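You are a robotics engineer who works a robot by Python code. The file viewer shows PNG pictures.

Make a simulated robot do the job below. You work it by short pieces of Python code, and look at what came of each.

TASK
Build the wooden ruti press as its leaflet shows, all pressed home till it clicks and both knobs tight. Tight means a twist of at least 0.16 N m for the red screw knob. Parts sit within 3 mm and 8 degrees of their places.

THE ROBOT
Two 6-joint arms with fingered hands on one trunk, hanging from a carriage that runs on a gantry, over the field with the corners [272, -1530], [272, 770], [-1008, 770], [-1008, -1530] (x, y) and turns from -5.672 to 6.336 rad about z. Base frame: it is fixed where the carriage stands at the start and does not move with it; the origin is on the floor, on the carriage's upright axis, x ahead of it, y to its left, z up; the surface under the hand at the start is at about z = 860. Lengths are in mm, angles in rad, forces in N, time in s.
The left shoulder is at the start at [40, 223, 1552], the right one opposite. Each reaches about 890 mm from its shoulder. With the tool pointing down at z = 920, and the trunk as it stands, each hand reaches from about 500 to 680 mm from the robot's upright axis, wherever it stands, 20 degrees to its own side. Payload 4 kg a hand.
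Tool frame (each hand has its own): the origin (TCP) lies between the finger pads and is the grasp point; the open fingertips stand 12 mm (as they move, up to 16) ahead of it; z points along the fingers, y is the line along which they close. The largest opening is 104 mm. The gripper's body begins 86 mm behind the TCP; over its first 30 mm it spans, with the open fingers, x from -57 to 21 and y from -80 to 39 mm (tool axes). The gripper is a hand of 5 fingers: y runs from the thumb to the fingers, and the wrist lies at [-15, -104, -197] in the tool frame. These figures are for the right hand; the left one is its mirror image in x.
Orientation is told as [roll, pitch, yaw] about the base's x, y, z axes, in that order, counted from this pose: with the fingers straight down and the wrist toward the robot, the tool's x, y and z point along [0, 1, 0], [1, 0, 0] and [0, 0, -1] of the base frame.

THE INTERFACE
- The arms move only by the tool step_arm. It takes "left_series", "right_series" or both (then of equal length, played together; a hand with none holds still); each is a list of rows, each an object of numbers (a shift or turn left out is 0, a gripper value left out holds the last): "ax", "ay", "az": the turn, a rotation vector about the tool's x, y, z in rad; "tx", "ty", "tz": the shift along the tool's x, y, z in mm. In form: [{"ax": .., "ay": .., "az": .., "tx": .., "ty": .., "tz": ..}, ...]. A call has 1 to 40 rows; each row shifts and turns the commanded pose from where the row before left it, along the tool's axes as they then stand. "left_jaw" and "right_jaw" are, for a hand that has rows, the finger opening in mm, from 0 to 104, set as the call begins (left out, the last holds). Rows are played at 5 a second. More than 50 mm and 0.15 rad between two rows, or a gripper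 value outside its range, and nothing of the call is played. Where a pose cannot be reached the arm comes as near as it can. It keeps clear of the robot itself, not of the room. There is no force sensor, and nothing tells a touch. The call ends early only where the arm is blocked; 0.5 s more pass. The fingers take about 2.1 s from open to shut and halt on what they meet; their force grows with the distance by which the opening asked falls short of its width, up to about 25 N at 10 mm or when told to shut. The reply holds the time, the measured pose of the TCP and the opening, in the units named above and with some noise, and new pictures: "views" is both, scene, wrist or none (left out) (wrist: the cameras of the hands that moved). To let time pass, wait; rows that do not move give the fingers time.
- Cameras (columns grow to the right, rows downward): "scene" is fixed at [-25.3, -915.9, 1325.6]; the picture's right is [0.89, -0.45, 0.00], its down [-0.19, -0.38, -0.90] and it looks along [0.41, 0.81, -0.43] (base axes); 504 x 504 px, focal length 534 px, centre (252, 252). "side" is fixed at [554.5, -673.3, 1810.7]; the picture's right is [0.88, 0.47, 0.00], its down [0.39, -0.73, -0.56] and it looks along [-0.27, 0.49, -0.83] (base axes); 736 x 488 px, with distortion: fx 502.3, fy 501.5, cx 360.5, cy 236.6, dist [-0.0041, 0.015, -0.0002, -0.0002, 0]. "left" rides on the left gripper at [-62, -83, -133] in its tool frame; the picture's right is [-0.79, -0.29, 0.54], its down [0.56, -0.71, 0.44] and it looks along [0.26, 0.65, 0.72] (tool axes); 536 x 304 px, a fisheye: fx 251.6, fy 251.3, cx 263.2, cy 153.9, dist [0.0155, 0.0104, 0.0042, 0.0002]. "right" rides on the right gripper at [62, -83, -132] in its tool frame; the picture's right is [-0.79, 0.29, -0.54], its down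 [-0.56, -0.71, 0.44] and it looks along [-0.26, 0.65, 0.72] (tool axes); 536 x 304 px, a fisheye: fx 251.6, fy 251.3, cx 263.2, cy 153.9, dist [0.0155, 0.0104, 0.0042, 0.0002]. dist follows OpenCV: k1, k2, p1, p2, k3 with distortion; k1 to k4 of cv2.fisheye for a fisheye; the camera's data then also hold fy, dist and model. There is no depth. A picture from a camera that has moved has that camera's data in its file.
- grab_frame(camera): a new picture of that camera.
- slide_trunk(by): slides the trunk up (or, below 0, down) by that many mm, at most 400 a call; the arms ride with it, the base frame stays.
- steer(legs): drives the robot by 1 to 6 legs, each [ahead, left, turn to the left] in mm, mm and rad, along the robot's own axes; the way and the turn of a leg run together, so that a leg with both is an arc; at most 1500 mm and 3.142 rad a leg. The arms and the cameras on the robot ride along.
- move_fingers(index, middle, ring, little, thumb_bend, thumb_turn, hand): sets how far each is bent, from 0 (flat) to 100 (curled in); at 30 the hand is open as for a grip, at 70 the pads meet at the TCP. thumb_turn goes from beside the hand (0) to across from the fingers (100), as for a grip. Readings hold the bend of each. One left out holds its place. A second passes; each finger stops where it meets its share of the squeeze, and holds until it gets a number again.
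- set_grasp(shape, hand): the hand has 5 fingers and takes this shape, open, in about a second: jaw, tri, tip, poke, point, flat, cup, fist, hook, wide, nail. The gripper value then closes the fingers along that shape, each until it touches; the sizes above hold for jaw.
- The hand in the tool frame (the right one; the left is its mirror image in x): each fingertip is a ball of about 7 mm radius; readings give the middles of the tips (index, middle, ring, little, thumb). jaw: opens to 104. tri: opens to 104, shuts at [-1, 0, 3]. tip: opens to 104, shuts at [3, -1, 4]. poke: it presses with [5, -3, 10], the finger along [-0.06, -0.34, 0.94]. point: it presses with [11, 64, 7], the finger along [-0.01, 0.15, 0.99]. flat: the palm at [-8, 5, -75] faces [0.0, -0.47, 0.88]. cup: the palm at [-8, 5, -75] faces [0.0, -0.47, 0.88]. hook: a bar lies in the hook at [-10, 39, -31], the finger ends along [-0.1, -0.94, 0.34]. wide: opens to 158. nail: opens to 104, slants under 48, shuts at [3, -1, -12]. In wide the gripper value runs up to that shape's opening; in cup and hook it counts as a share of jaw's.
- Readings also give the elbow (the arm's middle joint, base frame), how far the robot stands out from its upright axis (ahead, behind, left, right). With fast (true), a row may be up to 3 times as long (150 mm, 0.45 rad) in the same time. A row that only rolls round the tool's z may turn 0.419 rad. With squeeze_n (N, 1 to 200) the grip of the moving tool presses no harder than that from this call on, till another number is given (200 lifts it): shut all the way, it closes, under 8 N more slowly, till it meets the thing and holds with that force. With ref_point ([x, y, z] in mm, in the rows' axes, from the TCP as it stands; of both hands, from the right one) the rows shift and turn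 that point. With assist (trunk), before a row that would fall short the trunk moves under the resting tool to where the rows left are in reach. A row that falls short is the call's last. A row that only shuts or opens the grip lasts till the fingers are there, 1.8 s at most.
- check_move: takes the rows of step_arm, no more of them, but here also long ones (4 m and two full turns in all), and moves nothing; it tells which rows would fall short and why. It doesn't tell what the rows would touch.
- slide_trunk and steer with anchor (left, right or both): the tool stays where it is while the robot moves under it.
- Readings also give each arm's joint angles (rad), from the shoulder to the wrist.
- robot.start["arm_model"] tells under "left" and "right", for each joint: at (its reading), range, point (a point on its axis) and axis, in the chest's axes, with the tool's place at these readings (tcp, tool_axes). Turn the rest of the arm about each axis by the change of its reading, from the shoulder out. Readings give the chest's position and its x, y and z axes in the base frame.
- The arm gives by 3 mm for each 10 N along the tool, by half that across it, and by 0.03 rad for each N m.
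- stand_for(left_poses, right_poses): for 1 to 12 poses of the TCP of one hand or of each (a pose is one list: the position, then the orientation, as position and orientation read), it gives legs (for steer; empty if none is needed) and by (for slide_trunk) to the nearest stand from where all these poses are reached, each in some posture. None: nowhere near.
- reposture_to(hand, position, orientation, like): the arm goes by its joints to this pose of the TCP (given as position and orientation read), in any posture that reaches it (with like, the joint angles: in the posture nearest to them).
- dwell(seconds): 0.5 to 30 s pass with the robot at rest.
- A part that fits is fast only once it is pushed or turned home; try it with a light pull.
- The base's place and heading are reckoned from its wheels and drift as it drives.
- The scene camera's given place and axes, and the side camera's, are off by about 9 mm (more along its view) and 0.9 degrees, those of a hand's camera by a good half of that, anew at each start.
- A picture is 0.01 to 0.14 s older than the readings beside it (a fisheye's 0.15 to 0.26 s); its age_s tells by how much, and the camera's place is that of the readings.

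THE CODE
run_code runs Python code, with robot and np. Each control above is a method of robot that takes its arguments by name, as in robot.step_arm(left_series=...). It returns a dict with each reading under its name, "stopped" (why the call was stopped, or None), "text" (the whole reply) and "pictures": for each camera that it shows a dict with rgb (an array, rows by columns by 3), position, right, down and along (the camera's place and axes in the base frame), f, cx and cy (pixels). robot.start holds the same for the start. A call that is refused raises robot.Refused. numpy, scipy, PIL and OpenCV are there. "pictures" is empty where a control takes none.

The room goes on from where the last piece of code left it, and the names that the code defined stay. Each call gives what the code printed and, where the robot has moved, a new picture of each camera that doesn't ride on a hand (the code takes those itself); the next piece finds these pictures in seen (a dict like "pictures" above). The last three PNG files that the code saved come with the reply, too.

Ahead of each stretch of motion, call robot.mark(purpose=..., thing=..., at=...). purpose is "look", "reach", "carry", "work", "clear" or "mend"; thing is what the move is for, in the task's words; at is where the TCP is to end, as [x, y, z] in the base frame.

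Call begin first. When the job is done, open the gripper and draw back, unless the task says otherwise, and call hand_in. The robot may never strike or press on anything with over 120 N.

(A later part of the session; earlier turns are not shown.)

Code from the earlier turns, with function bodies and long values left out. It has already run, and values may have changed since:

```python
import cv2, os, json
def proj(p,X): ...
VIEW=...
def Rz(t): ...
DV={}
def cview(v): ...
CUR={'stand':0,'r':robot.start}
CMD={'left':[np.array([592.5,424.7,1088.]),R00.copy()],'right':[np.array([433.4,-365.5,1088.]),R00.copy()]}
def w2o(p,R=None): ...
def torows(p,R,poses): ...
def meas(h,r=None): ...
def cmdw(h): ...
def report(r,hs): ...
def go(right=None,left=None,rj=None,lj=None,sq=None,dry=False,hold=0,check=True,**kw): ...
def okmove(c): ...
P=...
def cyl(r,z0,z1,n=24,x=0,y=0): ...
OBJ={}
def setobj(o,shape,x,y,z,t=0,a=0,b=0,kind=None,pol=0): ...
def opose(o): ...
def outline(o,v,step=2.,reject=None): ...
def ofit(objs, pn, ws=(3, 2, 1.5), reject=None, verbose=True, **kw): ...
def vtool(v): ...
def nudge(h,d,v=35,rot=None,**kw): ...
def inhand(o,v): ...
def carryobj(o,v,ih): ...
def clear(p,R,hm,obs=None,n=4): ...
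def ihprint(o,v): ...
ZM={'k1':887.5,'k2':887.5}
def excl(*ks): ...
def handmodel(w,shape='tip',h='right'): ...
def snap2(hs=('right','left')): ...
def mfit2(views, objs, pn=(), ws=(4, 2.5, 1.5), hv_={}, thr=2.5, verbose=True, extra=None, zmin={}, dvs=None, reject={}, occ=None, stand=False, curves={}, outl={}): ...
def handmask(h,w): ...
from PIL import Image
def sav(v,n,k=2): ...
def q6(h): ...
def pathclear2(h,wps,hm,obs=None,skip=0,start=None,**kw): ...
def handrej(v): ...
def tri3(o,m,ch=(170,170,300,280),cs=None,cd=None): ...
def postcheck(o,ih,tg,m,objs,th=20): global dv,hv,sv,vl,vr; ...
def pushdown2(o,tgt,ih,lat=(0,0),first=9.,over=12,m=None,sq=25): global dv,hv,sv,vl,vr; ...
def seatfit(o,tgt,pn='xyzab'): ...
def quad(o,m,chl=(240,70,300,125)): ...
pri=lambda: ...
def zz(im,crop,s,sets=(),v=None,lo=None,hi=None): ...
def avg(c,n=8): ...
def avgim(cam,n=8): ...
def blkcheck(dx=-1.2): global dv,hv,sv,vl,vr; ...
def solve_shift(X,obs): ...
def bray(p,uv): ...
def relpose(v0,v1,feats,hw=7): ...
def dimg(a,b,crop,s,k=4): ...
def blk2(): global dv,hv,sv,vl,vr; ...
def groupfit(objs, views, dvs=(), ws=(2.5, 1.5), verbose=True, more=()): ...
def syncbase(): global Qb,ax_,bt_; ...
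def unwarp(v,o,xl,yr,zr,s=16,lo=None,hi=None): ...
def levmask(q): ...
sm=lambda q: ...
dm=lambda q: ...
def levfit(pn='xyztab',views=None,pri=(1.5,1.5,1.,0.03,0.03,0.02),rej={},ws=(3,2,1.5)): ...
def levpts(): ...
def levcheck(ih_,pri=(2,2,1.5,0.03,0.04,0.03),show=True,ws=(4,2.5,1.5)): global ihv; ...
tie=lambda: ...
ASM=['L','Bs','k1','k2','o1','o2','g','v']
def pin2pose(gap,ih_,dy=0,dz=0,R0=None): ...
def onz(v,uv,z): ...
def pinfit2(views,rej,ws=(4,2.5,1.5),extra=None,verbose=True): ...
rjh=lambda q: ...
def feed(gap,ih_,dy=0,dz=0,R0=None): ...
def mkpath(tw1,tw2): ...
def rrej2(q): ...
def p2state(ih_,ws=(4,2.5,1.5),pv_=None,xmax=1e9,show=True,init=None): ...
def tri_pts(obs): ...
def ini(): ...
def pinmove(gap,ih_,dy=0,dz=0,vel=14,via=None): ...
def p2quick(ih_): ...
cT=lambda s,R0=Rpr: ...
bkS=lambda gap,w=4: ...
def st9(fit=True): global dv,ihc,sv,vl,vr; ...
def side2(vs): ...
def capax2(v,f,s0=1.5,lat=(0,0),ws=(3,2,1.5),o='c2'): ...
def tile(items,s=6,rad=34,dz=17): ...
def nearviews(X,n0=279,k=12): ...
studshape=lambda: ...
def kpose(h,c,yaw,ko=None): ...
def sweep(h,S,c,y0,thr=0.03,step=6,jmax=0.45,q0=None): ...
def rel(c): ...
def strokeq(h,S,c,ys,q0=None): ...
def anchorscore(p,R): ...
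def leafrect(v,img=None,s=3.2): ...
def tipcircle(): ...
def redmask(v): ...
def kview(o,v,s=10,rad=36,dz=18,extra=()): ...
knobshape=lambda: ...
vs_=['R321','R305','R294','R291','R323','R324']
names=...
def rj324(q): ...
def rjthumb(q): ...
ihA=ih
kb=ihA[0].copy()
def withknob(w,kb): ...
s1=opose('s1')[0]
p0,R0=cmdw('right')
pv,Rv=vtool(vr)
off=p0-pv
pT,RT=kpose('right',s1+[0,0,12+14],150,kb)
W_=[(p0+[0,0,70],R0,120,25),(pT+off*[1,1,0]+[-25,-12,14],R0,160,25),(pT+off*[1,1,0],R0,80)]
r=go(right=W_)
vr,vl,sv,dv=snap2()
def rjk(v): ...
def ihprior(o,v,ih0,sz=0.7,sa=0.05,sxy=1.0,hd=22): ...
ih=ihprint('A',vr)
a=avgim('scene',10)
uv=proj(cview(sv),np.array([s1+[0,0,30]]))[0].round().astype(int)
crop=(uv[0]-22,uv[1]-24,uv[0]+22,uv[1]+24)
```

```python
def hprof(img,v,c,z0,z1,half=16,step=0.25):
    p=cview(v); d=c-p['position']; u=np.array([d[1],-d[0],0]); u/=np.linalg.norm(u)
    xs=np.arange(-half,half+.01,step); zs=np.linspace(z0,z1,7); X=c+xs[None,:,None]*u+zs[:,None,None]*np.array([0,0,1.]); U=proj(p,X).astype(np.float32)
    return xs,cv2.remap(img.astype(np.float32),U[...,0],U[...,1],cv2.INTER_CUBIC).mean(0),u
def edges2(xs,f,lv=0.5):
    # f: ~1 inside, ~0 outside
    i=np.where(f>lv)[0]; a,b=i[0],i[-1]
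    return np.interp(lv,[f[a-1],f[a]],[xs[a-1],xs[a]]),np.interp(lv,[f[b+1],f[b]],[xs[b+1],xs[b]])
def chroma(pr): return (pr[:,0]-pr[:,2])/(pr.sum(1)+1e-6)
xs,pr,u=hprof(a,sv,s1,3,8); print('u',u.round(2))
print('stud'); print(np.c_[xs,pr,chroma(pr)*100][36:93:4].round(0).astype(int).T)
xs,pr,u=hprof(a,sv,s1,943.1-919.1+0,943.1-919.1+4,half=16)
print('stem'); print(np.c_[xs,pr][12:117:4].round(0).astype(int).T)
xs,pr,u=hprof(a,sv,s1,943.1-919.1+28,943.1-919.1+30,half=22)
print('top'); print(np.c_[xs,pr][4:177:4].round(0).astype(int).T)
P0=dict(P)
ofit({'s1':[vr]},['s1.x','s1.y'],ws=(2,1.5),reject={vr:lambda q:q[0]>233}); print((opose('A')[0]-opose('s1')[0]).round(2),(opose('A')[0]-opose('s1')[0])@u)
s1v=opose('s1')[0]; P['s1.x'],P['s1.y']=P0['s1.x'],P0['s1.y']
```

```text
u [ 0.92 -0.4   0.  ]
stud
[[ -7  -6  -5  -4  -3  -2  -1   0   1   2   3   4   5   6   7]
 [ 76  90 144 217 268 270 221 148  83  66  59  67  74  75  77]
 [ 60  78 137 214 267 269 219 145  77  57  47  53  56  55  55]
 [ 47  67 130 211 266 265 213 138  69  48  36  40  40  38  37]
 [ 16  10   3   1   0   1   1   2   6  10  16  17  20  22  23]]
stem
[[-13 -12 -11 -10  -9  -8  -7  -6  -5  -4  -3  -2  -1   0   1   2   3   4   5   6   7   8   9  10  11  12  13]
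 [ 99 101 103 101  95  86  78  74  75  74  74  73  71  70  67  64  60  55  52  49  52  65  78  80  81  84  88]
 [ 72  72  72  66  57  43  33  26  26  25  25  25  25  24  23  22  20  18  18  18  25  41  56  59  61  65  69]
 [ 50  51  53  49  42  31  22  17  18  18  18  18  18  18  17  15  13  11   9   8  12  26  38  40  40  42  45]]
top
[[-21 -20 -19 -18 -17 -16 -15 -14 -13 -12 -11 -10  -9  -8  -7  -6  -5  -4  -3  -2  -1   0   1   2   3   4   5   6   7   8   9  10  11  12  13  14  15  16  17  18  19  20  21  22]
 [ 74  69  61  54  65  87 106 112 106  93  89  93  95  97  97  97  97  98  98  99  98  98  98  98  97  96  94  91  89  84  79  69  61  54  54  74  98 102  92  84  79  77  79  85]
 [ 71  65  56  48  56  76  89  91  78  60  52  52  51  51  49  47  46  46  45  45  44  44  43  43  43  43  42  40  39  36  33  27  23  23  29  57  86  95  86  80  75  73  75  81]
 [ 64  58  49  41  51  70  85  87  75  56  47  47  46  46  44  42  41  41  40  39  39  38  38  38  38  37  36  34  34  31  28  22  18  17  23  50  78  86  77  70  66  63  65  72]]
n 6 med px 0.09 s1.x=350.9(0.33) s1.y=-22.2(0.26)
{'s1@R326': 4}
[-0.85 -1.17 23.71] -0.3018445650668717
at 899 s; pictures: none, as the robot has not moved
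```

```python
m0=meas('right'); target_xy=m0[0][:2]+[0.1,2.0]; print(m0[0])
r=nudge('right',[-0.2,1.6,-10.5],v=25); m1=meas('right'); print('xy left',target_xy-m1[0][:2],'dz',m1[0][2]-m0[0][2])
vr,vl,sv,dv=snap2()
def sidecheck(sid,zf,o=None,s=14):
    a=avgim('scene',10); c=opose(sid)[0]; uv=proj(cview(sv),np.array([c+[0,0,24]]))[0].round().astype(int); crop=(uv[0]-22,uv[1]-22,uv[0]+22,uv[1]+22)
    Image.fromarray(np.hstack([zz(a,crop,s),zz(a,crop,s,[(outline(sid,sv,1.)()[0],(0,255,0))]+([(outline(o,sv,1.)()[0],(0,255,255))] if o else []),sv)])).save('k3.png')
    xs,pr,u=hprof(a,sv,c,zf,zf+4); g_=pr[:,1]; lo=np.median(g_[abs(xs)<4]); f=1-(g_-lo)/(np.where(xs<0,g_[(xs>-14)&(xs<-11)].mean(),g_[(xs>11)&(xs<14)].mean())-lo); f[abs(xs)>12]=0; e=edges2(xs,f); print('stem edges',np.round(e,2),'centre %.2f'%np.mean(e))
    return a
ihA=ih; DV[vr]=DV['R326'].copy(); carryobj('A',vr,ihA); print(opose('A')[0])
a=sidecheck('s1',15,'A')
```

```text
[351.194 -26.869 970.6  ]
r t=899.7 pos [351.9 -24.6 959.3] err [-1.4  1.  -1.3] roterr [-0.29  0.47 -0.12] w 22.9 chest 1579
xy left [-0.599 -0.3  ] dz -11.300000000000068
[351.972 -22.231 931.741]
stem edges [-8.78  8.02] centre -0.38
at 900 s; pictures: scene, side, k3.png
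```

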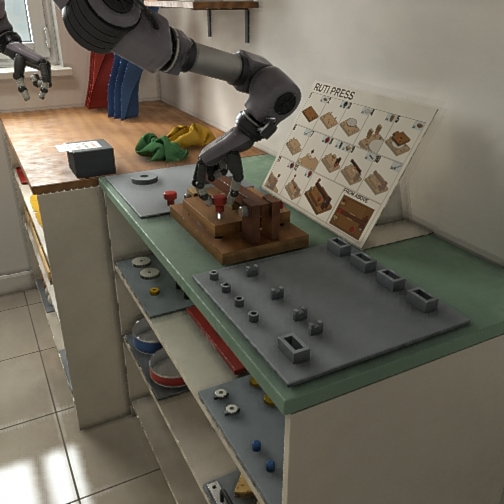

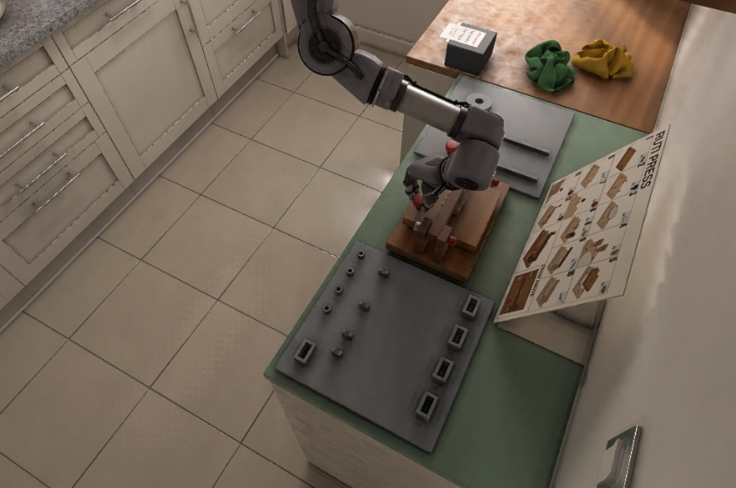

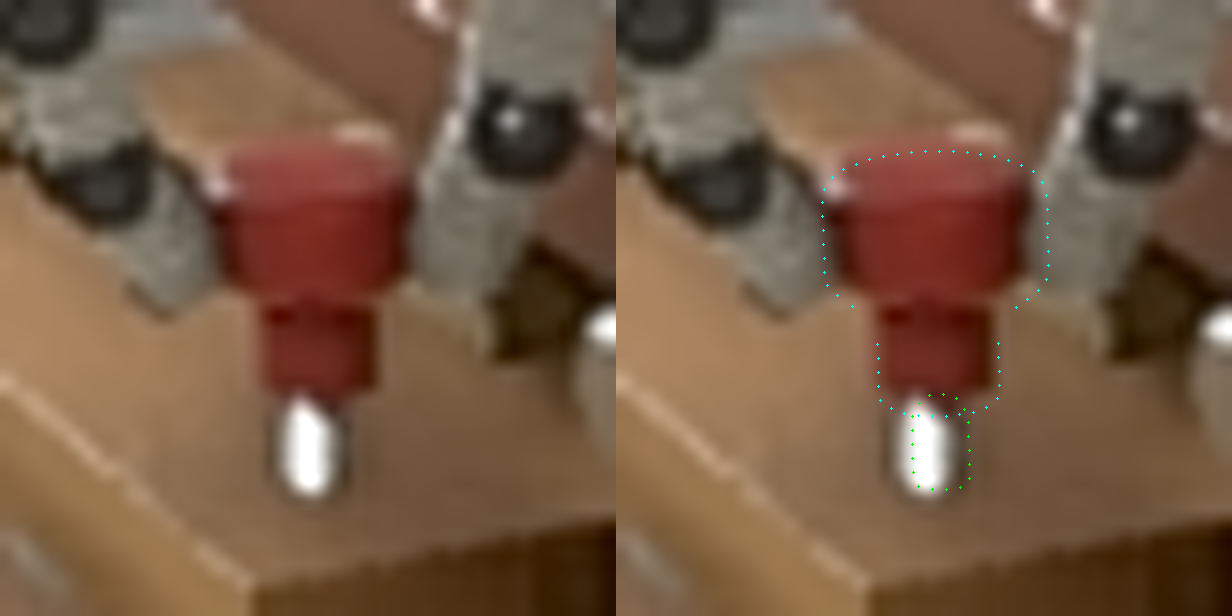

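```python
r=nudge('right',[-1.3,0.2,-6.5],v=12); print(r['right_fingertips'],tipcircle())
vr,vl,sv,dv=snap2(); DV[vr]=DV['R326'].copy(); carryobj('A',vr,ihA); print(opose('A')[0])
a=sidecheck('s1',11,'A')
Image.fromarray(kview('A',vr,s=9,rad=42,dz=14)).save('k2.png')
```

```text
r t=900.6 pos [350.8 -25.  953. ] err [-1.2  0.4 -1.1] roterr [-0.32  0.42 -0.12] w 22.9 chest 1579
[[7.0, 18.5, 3.5], [-9.6, 19.4, 4.0], [-26.5, -3.9, -66.0], [-43.2, -6.6, -71.2], [1.4, -19.0, 3.6]] (array([-2.3,  0.7]), np.float64(20.1))
[350.503 -22.051 926.618]
stem edges [-9.65  7.43] centre -1.11
at 901 s; pictures: scene, side, k3.png, k2.png
```

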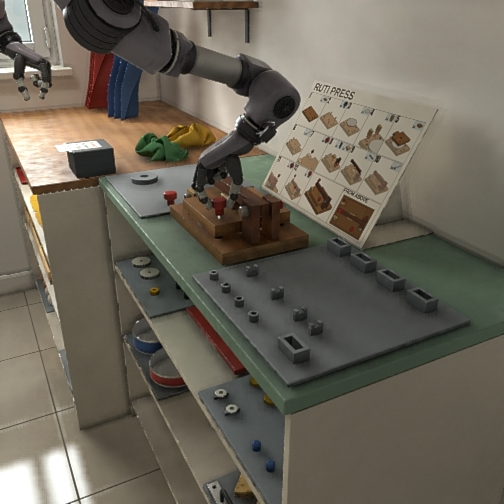

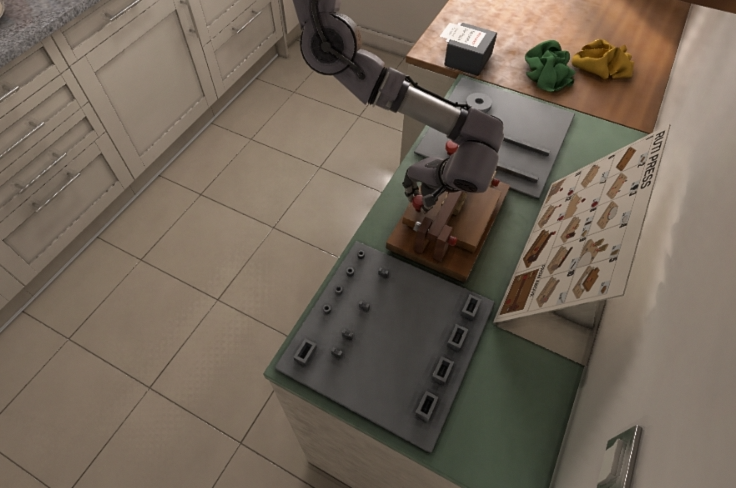

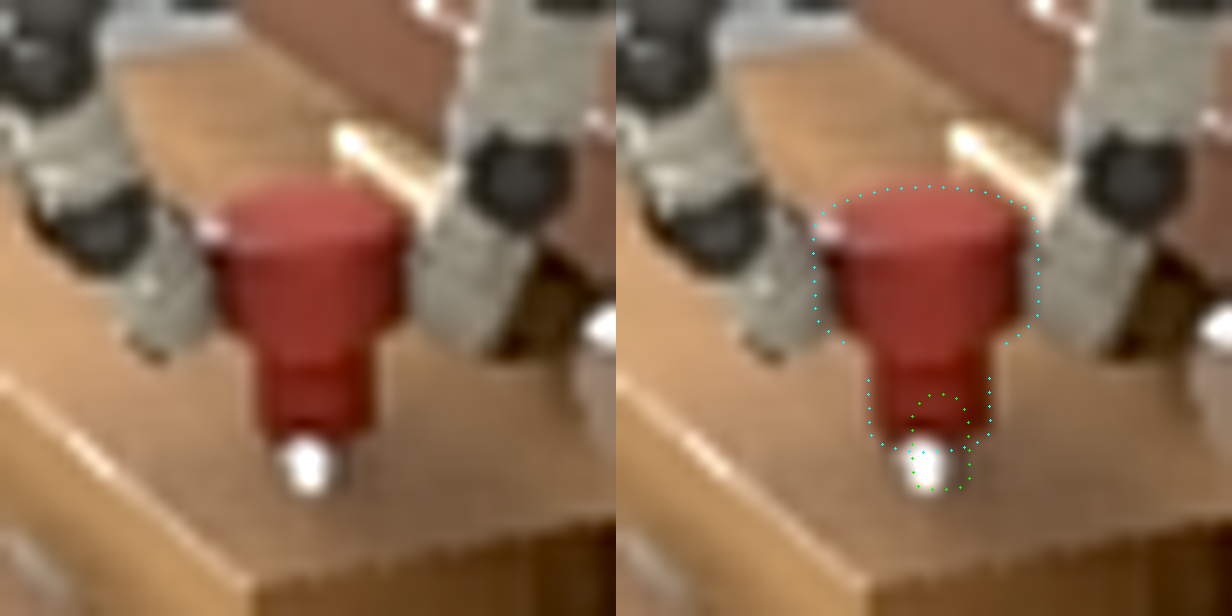

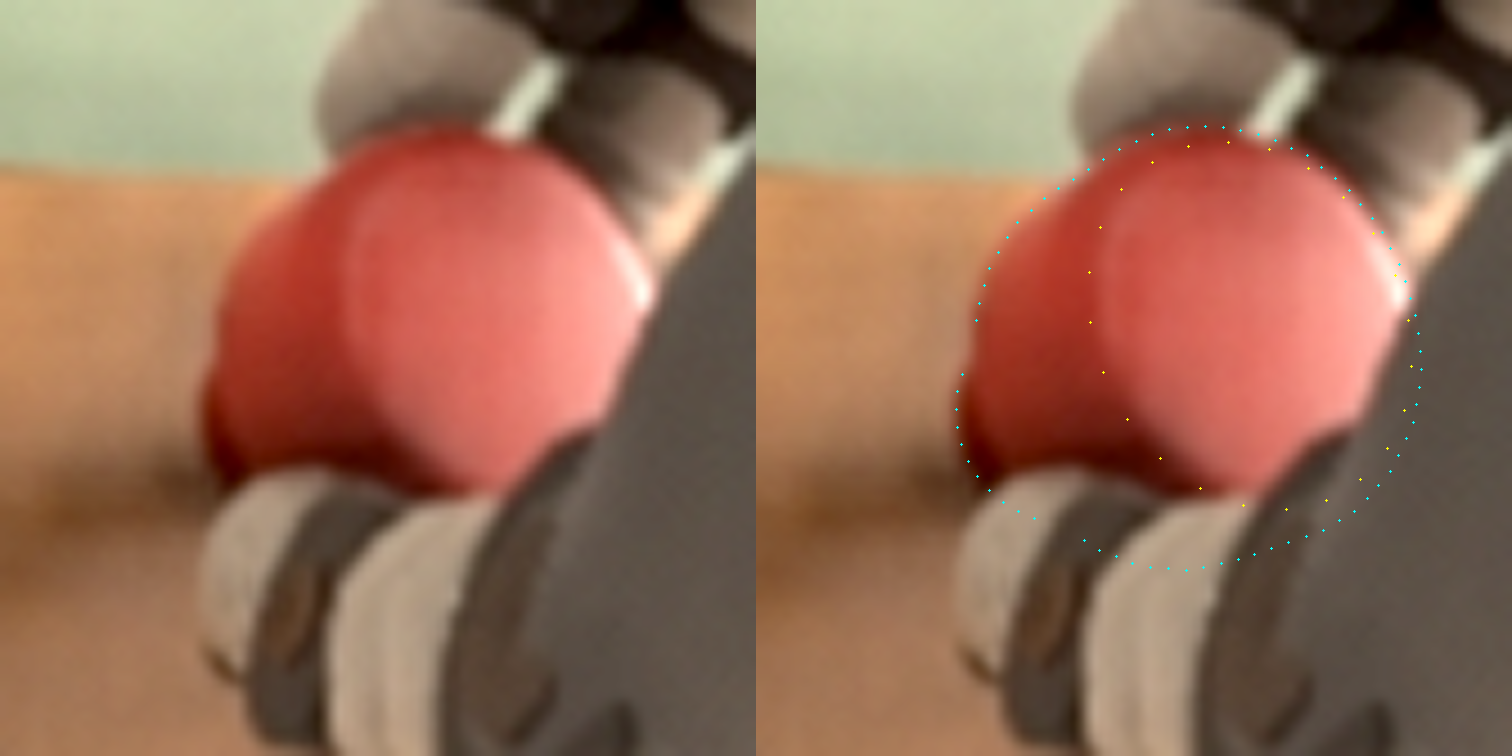

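```python
r=nudge('right',[0,0,-4.5],v=8); print(r['right_fingertips'],tipcircle())
vr,vl,sv,dv=snap2(); DV[vr]=DV['R326'].copy(); carryobj('A',vr,ihA); print(opose('A')[0])
a=sidecheck('s1',8,'A')
```

```text
r t=901.5 pos [350.7 -24.3 949.9] err [-1.3  1.1  0.3] roterr [-0.29  0.47 -0.12] w 22.9 chest 1579
[[7.0, 18.5, 3.5], [-9.6, 19.4, 4.0], [-26.5, -3.9, -66.0], [-43.2, -6.6, -71.2], [1.4, -19.0, 3.6]] (array([-2.3,  0.7]), np.float64(20.1))
[350.629 -22.25  922.005]
stem edges [-9.83  6.78] centre -1.52
at 901 s; pictures: scene, side, k3.png
```

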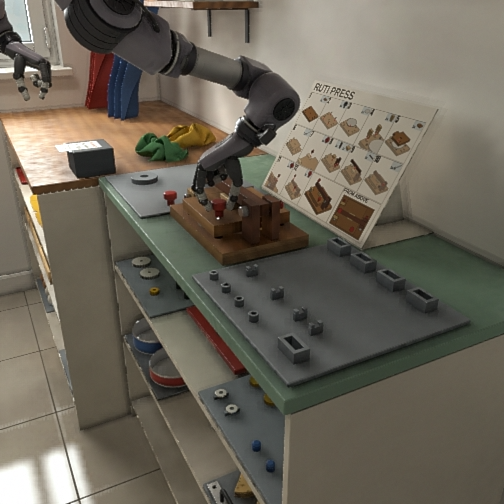

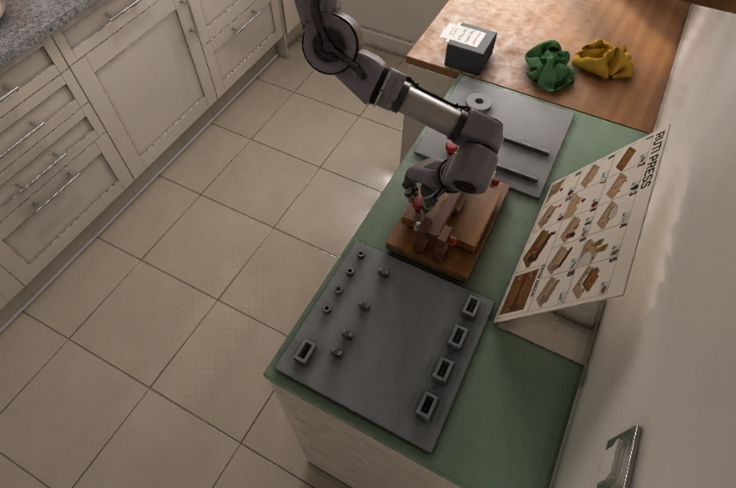

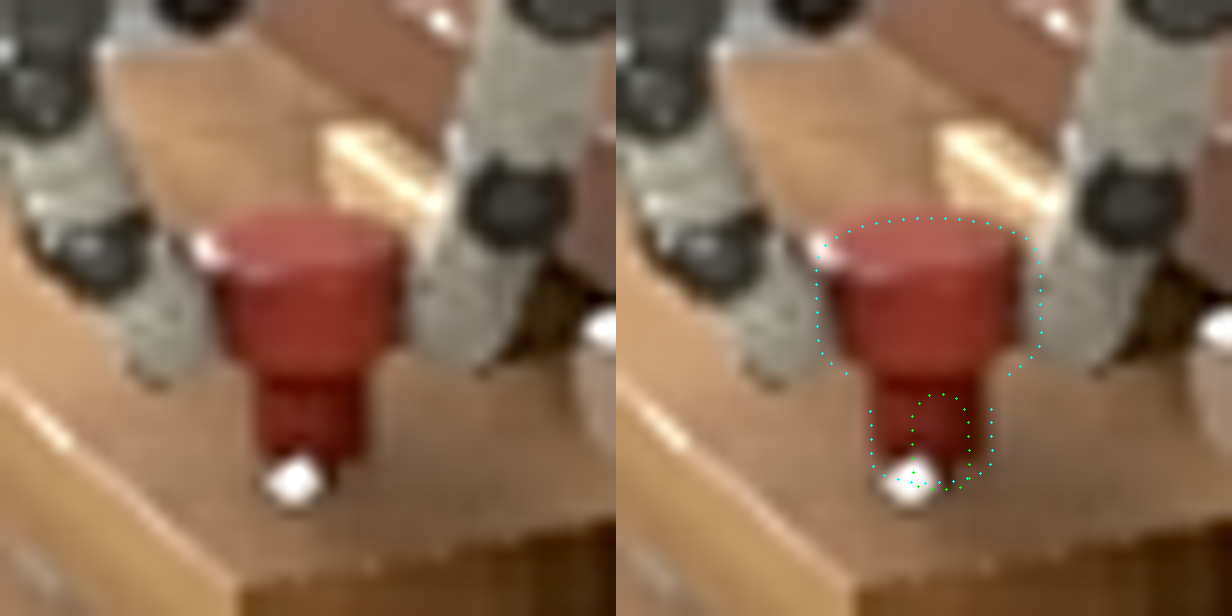

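```python
print(sv,dv)
n=int(sv[1:])
for cam,regs in(('S',{'mat':(230,280,330,360),'leaf':(330,130,400,220),'base corner':(205,238,250,266),'base right':(270,225,312,255),'posts':(243,190,290,240),'lid corner':(200,218,240,240)}),('D',{'mat':(290,260,400,370),'base near':(386,240,480,282),'base right':(470,180,512,240),'posts':(412,225,462,268)})):
    for k,c_ in regs.items():
        out=[]
        for m in(n-2,n-1,n):
            A_=VIEW[cam+str(n-3)]['p']['rgb'].astype(np.float32).mean(2)[c_[1]:c_[3],c_[0]:c_[2]]; B_=VIEW[cam+str(m)]['p']['rgb'].astype(np.float32).mean(2)[c_[1]:c_[3],c_[0]:c_[2]]
            try: _,Wm=cv2.findTransformECC(A_,B_,np.eye(2,3,dtype=np.float32),cv2.MOTION_TRANSLATION,(3,100,1e-5),None,1); out.append(Wm[:,2].round(2).tolist())
            except Exception as e: out.append(None)
        print(cam,k,out)
ims=[zz(VIEW['S%d'%m]['p']['rgb'],(160,170,320,275),6) for m in(n-1,n)]; Image.fromarray(np.vstack(ims)).save('k.png')
ims=[VIEW['R%d'%m]['p']['rgb'] for m in(n-1,n)]; Image.fromarray(np.vstack([zz(i,(90,160,400,304),4) for i in ims])).save('k2.png')
```

```text
S329 D329
S mat [[0.0, 0.0], [0.009999999776482582, 0.0], [0.009999999776482582, 0.009999999776482582]]
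S leaf [[-0.0, -0.0], [-0.0, 0.0], [-0.0, -0.0]]
S base corner [[0.0, -0.009999999776482582], [0.009999999776482582, -0.0], [0.009999999776482582, 0.019999999552965164]]
S base right [[-0.009999999776482582, -0.019999999552965164], [-0.019999999552965164, -0.009999999776482582], [-0.0, -0.029999999329447746]]
S posts [[0.0, -0.0], [-0.029999999329447746, -0.019999999552965164], [-0.03999999910593033, 0.019999999552965164]]
S lid corner [[-0.019999999552965164, 0.029999999329447746], [-0.14000000059604645, 0.029999999329447746], [-1.090000033378601, 0.25999999046325684]]
D mat [[0.009999999776482582, -0.009999999776482582], [0.019999999552965164, -0.009999999776482582], [0.019999999552965164, -0.009999999776482582]]
D base near [[0.019999999552965164, -0.0], [0.019999999552965164, -0.009999999776482582], [-0.11999999731779099, -0.03999999910593033]]
D base right [[-0.7400000095367432, 1.7699999809265137], [-0.8100000023841858, 1.8799999952316284], [-0.5, 0.9300000071525574]]
D posts [[-0.009999999776482582, -0.019999999552965164], [-0.07000000029802322, -0.03999999910593033], [-0.019999999552965164, -0.05000000074505806]]
at 901 s; pictures: k.png, k2.png
```

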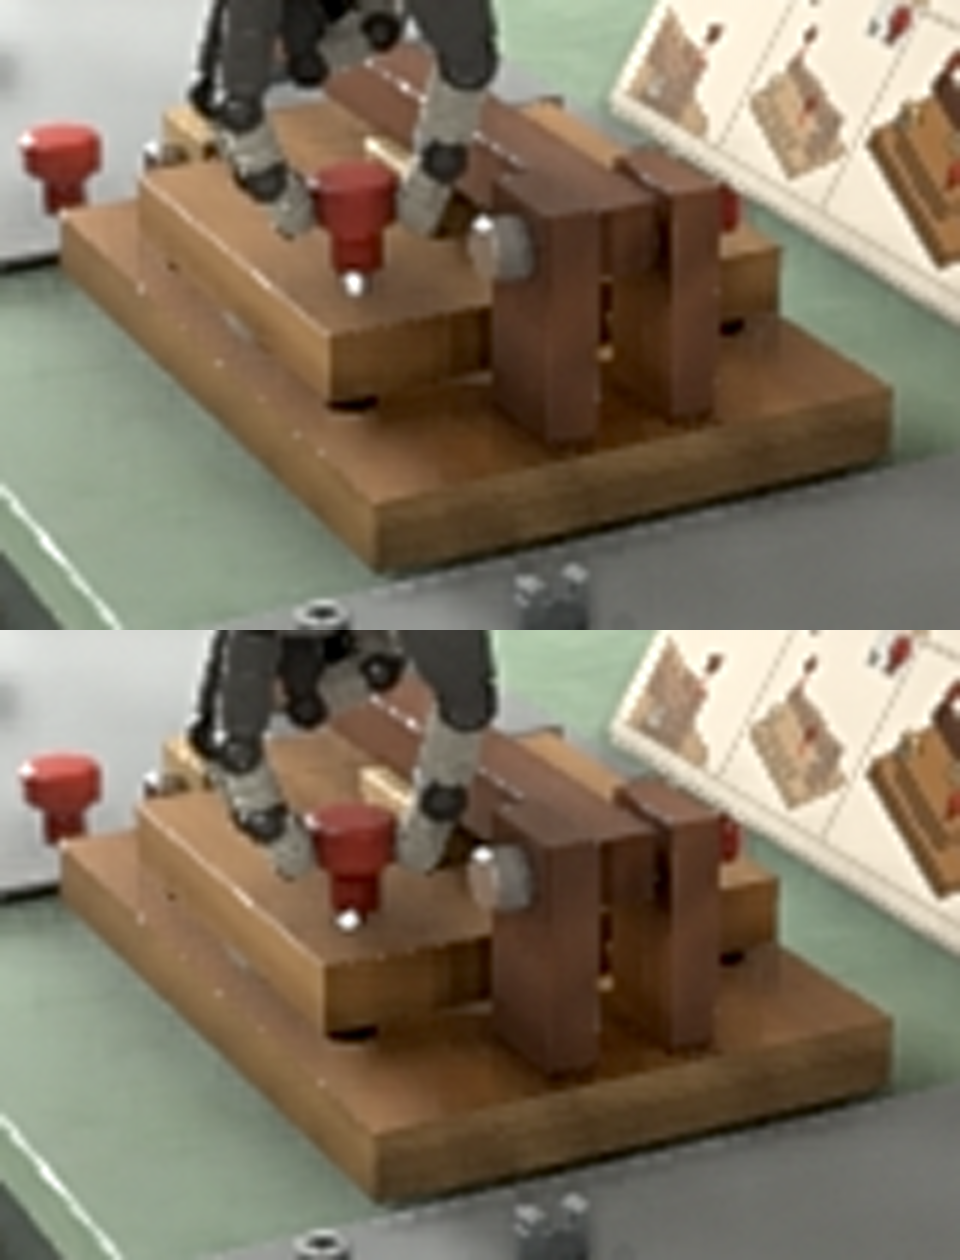

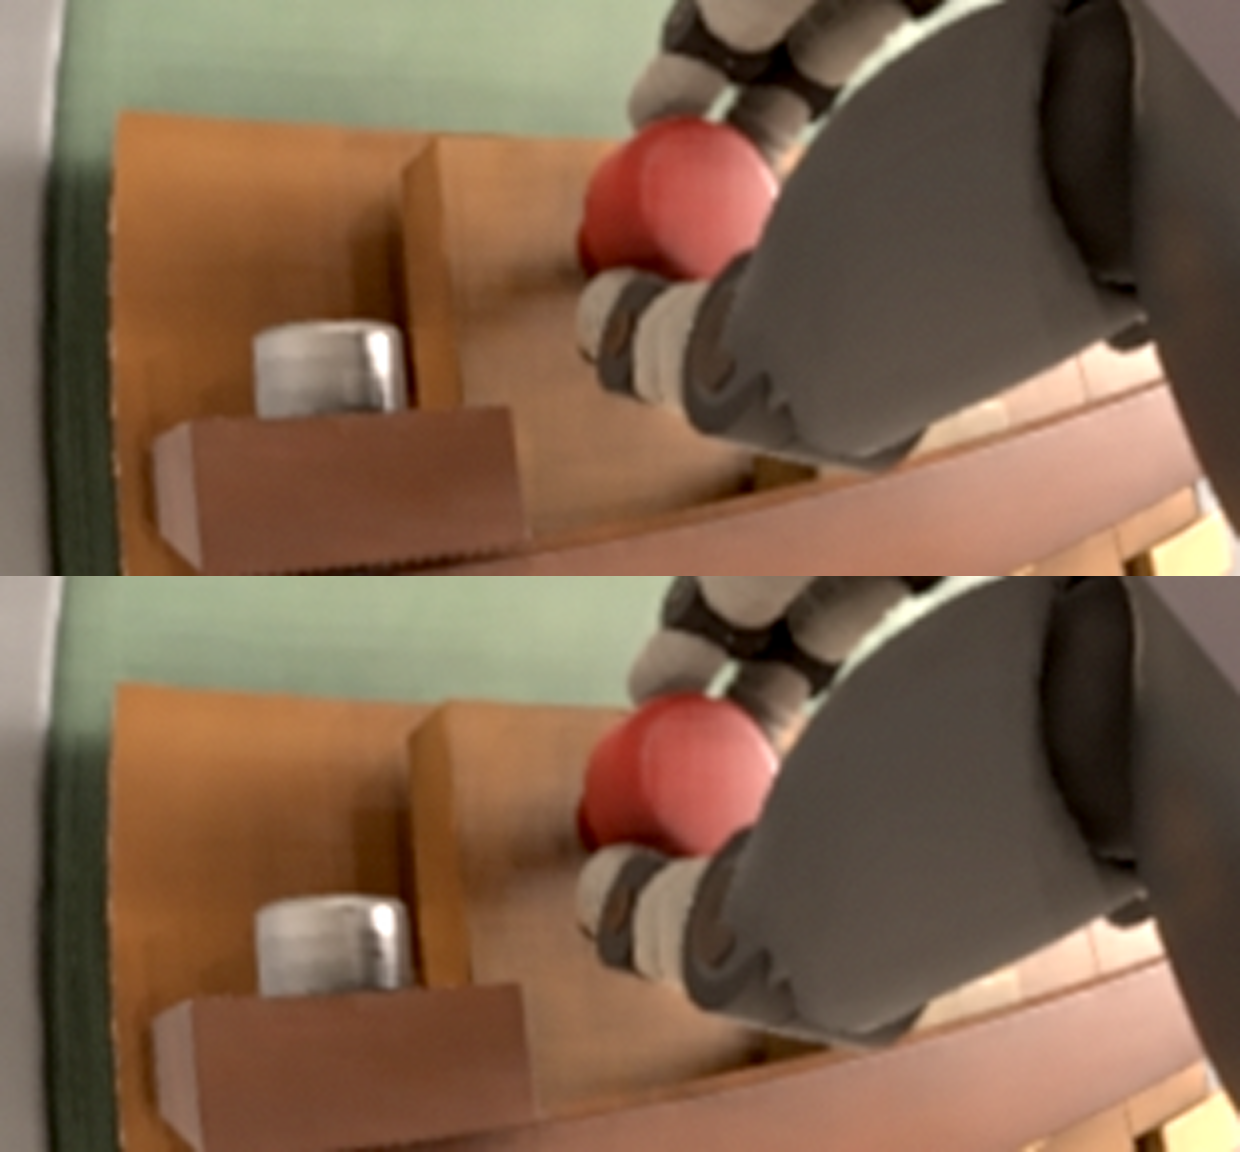

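```python
for z0,z1 in((0,2),(2,4),(4,6),(7,10),(12,15)):
    xs,pr,u=hprof(a,sv,s1,z0,z1); print(z0,z1,np.round(pr[12:117:4,1]).astype(int))
print(np.round(xs[12:117:4]).astype(int))
P0=dict(P)
mfit2([vr],['Bs','o1','v'],[],ws=(2.5,1.5),hv_={'right':vr,'left':vl},zmin=ZM,stand=False,reject={vr:rjk(vr)},outl={},extra=None,verbose=True,curves={})
for v in('R326','R327','R328','R329'):
    mfit2([v],ASM[:4]+['o1','v'],['L.x','L.t'],ws=(3,2,1.5),hv_={'right':v,'left':vl},zmin=ZM,stand=False,reject={v:rjk(v)},outl={},extra=lambda:np.array([((opose('L')[0]+opose('L')[1]@[0,114,0])[0]-409.0)/0.7]),verbose=False,curves={})
    c,Q_=opose('L'); sx=c+Q_@[-59.6,-54.9,0]
    carryobj('A',v,ihA); ofit({'A':[v]},['A.x','A.y','A.z','A.a','A.b'],ws=(2,1.5),reject={v:rjthumb},extra=ihprior('A',v,ihA,sxy=0.7),verbose=False)
    print(v,DV[v][:3].round(1),'lid',round(P['L.x'],2),round(P['L.t'],4),'stud',sx.round(1),'knob',opose('A')[0].round(1),np.degrees([P['A.a'],P['A.b']]).round(1),inhand('A',v)[0].round(1))
```

```text
0 2 [ 59  58  55  49  52  60  97 147 191 203 175 115  51  23  10  23  31  32  33  33  36  38  41  41  42  43  43]
2 4 [61 60 56 50 41 32 32 41 60 79 78 51 23 12  7 12 16 17 21 27 35 40 43 43 44 44 45]
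4 6 [61 62 55 44 29 20 12  8 10 17 20 16 12 10  8  8  8  7 13 22 33 41 46 45 45 45 46]
7 10 [60 61 54 40 25 19 16 16 17 16 15 16 16 14 12 10  8  6 11 21 34 45 51 50 49 49 49]
12 15 [59 57 52 38 24 16 12 11 10  9  8  9 10  9  8  7  7  5 11 23 38 49 57 56 55 55 54]
[-13 -12 -11 -10  -9  -8  -7  -6  -5  -4  -3  -2  -1   0   1   2   3   4   5   6   7   8   9  10  11  12  13]
n 405 med px 0.29 
{'Bs@R329': 150, 'o1@R329': 85, 'v@R329': 164} {'R329': [-1.3, -0.2, 0.9]}
R326 [-0.8 -0.4 -1. ] lid 410.03 0.0103 stud [351.  -23.3 919.4] knob [350.1 -23.5 943.5] [-0.   0.4] [-2.   1.  25.6]
R327 [-2.  -0.7  1.5] lid 410.07 0.012 stud [351.1 -23.4 919.4] knob [350.3 -23.5 934.3] [-0.3  0.4] [-1.8  1.  25.7]
R328 [-0.9 -0.4 -1. ] lid 410.31 0.0126 stud [351.4 -23.4 919.4] knob [350.3 -23.  926.5] [ 0.  -0.8] [-2.3  0.5 25.7]
R329 [-1.   0.   0.4] lid 410.55 -0.0014 stud [350.9 -22.6 919.4] knob [350.  -22.7 923.6] [-0.2  0.2] [-2.1  0.7 25.6]
at 901 s; pictures: none, as the robot has not moved
```

```python
def yawof(R): return np.degrees(np.arctan2(R[1,1],R[0,1]))
def helix(h,dyaw,d=(0,0,0),kh=None,rate=0.13,lift=0.,ramp=2):
    # rows that turn about the upright through the tool point kh
    p0,R0=cmdw(h); c=p0+R0@kh; a_=np.radians(dyaw); n=int(np.ceil(abs(a_)/rate))+ramp
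    w=np.minimum(1,np.minimum(np.arange(1,n+1),np.arange(n,0,-1))/(ramp+1.)); f=np.cumsum(w)/w.sum()
    PS=[]
    for x in f:
        R=Rz(a_*x)@R0; PS.append((c+np.asarray(d,float)*x+[0,0,lift*min(1,x/0.12,(1-x)/0.12)]-R@kh,R))
    return PS
def play(h,PS,jaw=None,sq=None):
    PS=[list(w2o(p,R)) for p,R in PS]
    for k in range(0,len(PS),40):
        a_={h+'_series':torows(*CMD[h],PS[k:k+40])}
        c=robot.check_move(**a_)
        if not okmove(c): print('NOT PLAYED',c['text']); raise RuntimeError('check')
        if jaw is not None: a_[h+'_jaw']=float(jaw)
        if sq is not None: a_['squeeze_n']=sq
        r=robot.step_arm(**a_); CMD[h]=[x.copy() for x in PS[k:k+40][-1]]; report(r,[h])
        if r['stopped']: print(r['text']); raise RuntimeError('stopped')
    return r
kh=np.array([-2.1,0.8,3.8])
def axisnow():
    p,R=meas('right'); c,C=cmdw('right'); print('yaw %.0f'%yawof(R),'axis meas',(p+R@kh).round(1),'cmd',(c+C@kh).round(1),'tips',np.array(CUR['r']['right_fingertips'])[[0,1,4]].tolist(),'q',q6('right').round(2))
axisnow()
robot.mark(purpose='work',thing='red screw knob',at=w2o(*cmdw('right'))[0].round().tolist())
r=play('right',helix('right',-90,(0,0,-0.8),kh)); axisnow()
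vr,vl,sv,dv=snap2(); sav(vr,'h.png'); a=avgim('scene',10)
def scrop(a,c,s=14,rad=22):
    uv=proj(cview(sv),np.array([c+[0,0,24]]))[0].round().astype(int); return zz(a,(uv[0]-rad,uv[1]-rad,uv[0]+rad,uv[1]+rad),s)
Image.fromarray(np.hstack([scrop(VIEW['S329']['p']['rgb'],s1),scrop(a,s1)])).save('k3.png')
```

```text
yaw 150 axis meas [351.  -22.1 946.1] cmd [352.3 -23.1 945.8] tips [[7.0, 18.5, 3.5], [-9.6, 19.4, 4.0], [1.4, -19.0, 3.6]] q [ 0.18  0.53  0.99  0.95 -1.76 -2.48]
r t=904.7 pos [349.2 -21.5 948.4] err [-0.9  1.3 -0.4] roterr [-0.16  0.45  0.38] w 22.5 chest 1579
yaw 61 axis meas [351.4 -21.8 944.6] cmd [352.3 -23.1 945. ] tips [[7.0, 18.5, 3.5], [-10.1, 19.1, 3.6], [0.1, -19.6, 3.5]] q [-0.4   0.73  1.51  1.34 -0.69 -1.01]
at 905 s; pictures: scene, side, h.png, k3.png
```

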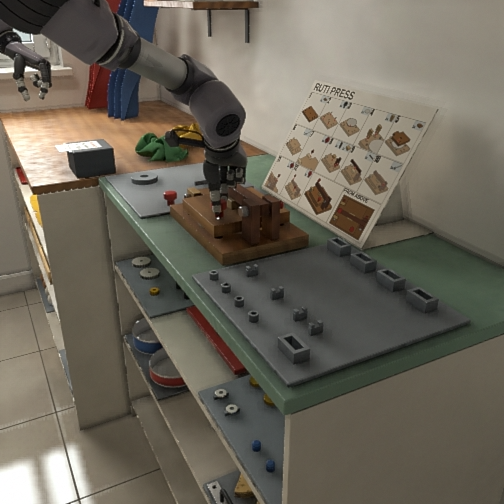

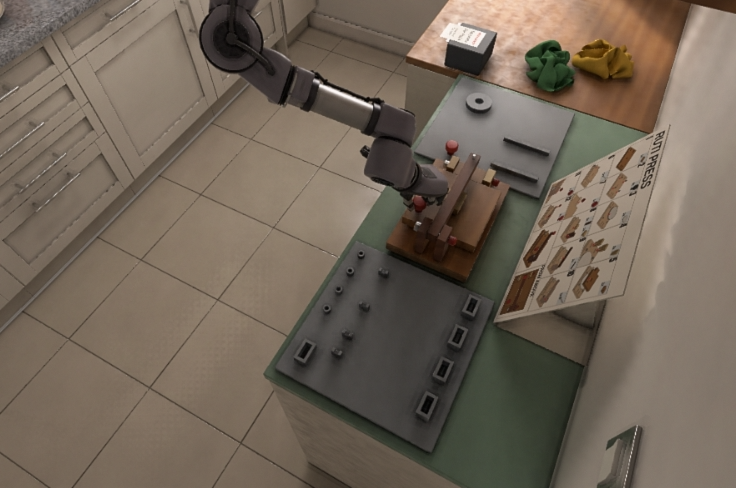

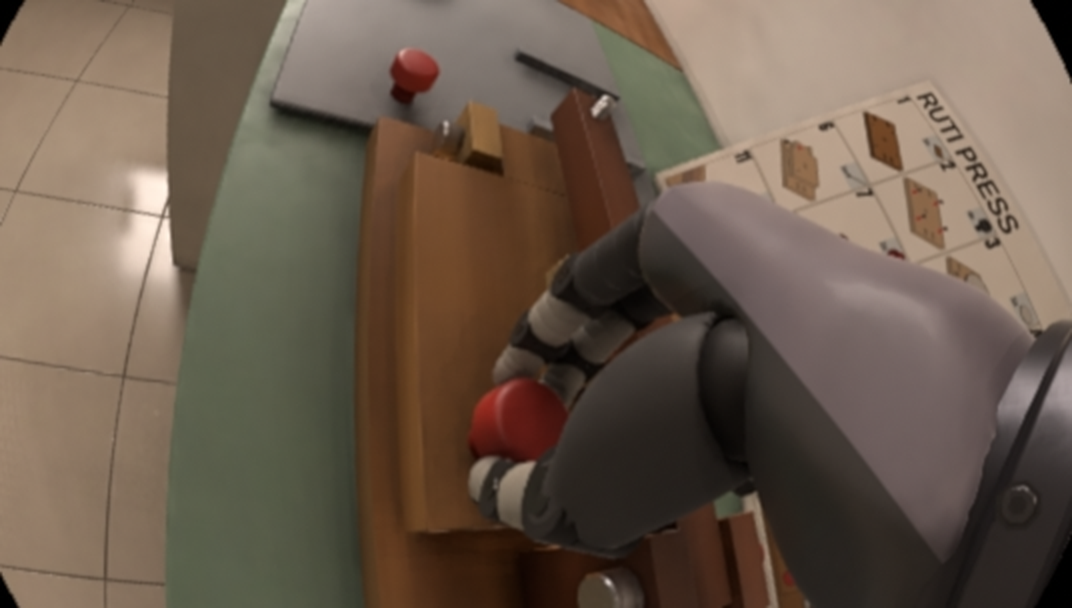

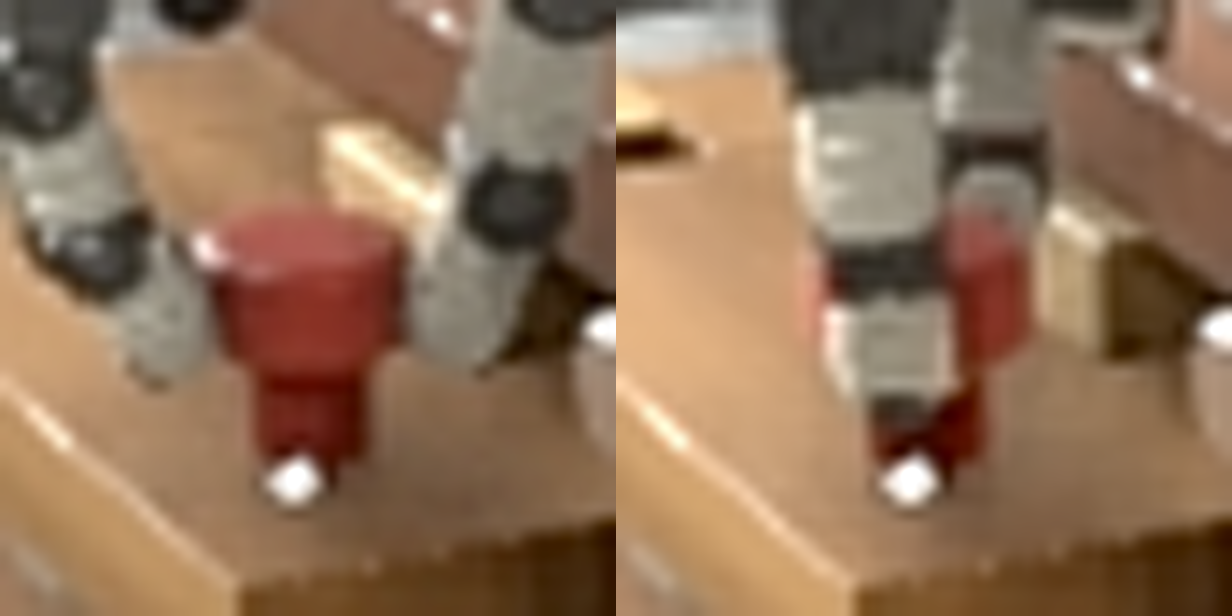

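```python
aS0=VIEW['S329']['p']['rgb'].astype(float)
r=play('right',helix('right',-195,(0.3,0,-1.0),kh)); axisnow()
vr,vl,sv,dv=snap2(); sav(vr,'h.png'); a=avgim('scene',10)
Image.fromarray(np.hstack([scrop(aS0,s1),scrop(a,s1)])).save('k3.png')
```

```text
r t=911.0 pos [354.1 -22.3 949.3] err [-0.6  1.8  1.5] roterr [-0.17  0.21  0.52] w 24.0 chest 1579
yaw -134 axis meas [352.  -21.4 945.5] cmd [352.6 -23.1 944. ] tips [[7.0, 18.5, 3.5], [-9.7, 20.7, 4.0], [1.1, -18.8, 2.6]] q [ 0.14  0.27  1.09  0.   -1.83  2.69]
at 911 s; pictures: scene, side, h.png, k3.png
```

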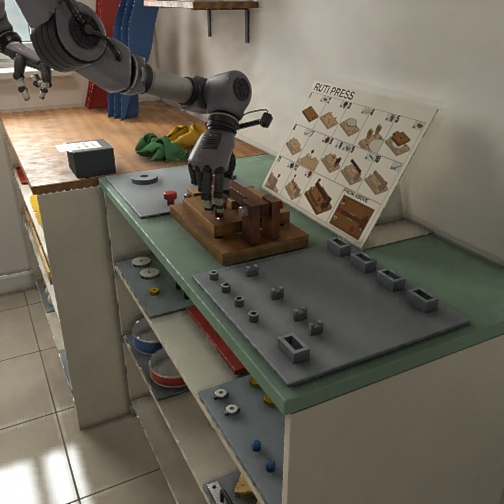

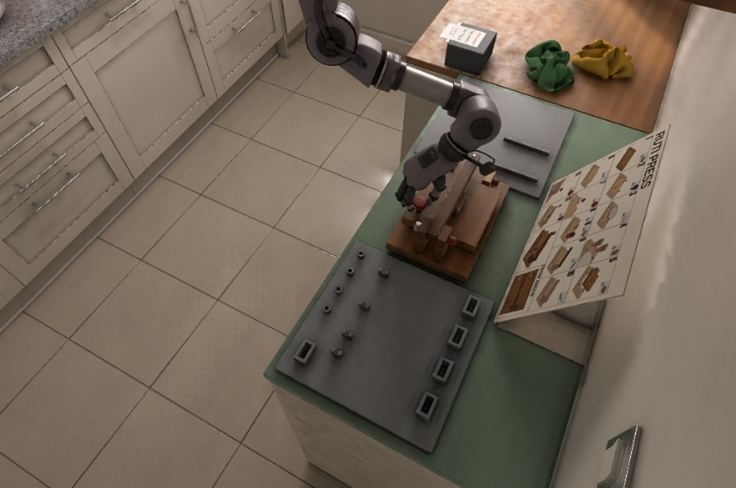

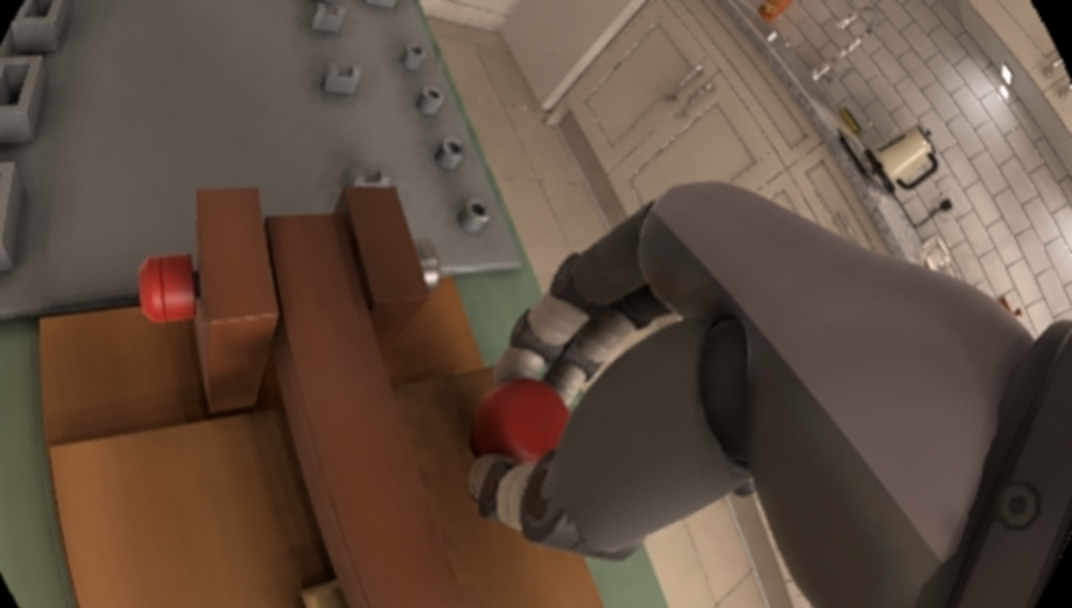

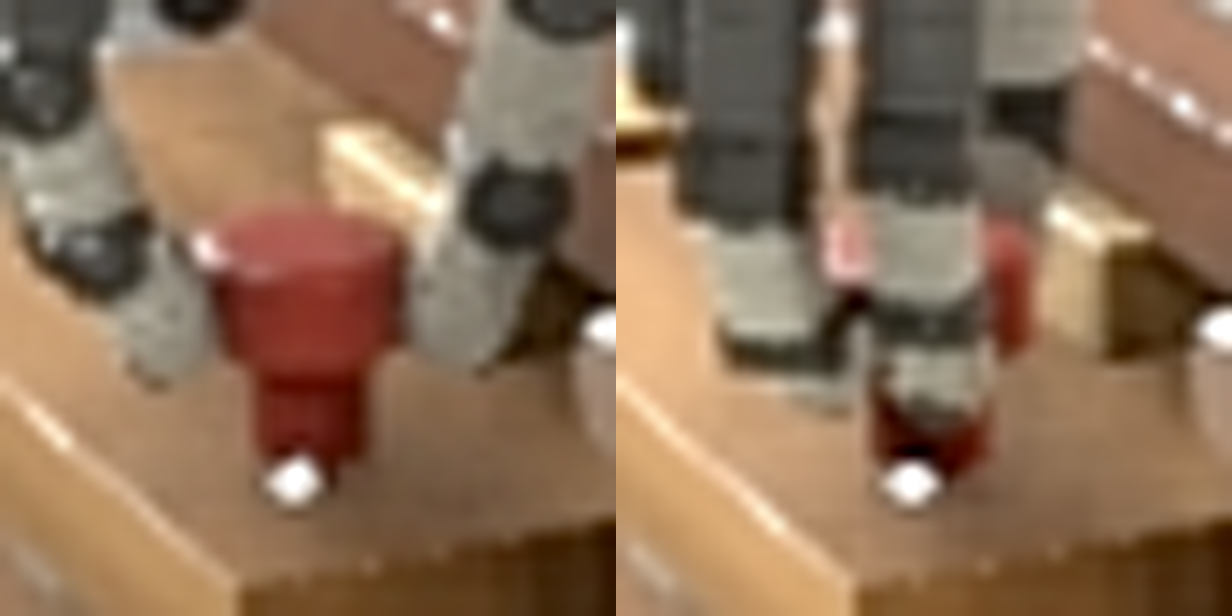

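```python
def backswing(dyaw,d,kh,w=40,rate=0.25,lift=9.,relief=2.0):
    p0,R0=cmdw('right'); pre=[(p0+[0,0,relief*0.6],R0),(p0+[0,0,relief],R0)]
    keep=[x.copy() for x in CMD['right']]; CMD['right']=list(w2o(*pre[-1]))
    PS=pre+helix('right',dyaw,np.asarray(d,float)-[0,0,relief],kh,rate=rate,lift=lift); CMD['right']=keep
    hm_=handmodel(w,'tri','right'); print('clear',min((min(clear(p,R,hm_,excl('knobA','knobB','stud2','stud3')).items(),key=lambda t:t[1])[::-1]+(round(yawof(R)),) for p,R in PS)))
    return PS
PS=backswing(285,(-0.3,0,4.0),kh)
robot.mark(purpose='reach',thing='red screw knob',at=w2o(*PS[-1])[0].round().tolist())
try: r=play('right',PS,jaw=40)
except robot.Refused as e: print('refused',e)
axisnow()
vr,vl,sv,dv=snap2(); sav(vr,'h.png'); a=avgim('scene',10)
Image.fromarray(np.hstack([scrop(aS0,s1),scrop(a,s1)])).save('k3.png')
```

```text
clear (6.1, 'lever', -21)
refused row 4 steps farther than a row can; nothing moved
yaw -134 axis meas [352.  -21.4 945.5] cmd [352.6 -23.1 944. ] tips [[7.0, 18.5, 3.5], [-9.7, 20.7, 4.0], [1.1, -18.8, 2.6]] q [ 0.14  0.27  1.09  0.   -1.83  2.69]
at 911 s; pictures: scene, side, h.png, k3.png
```

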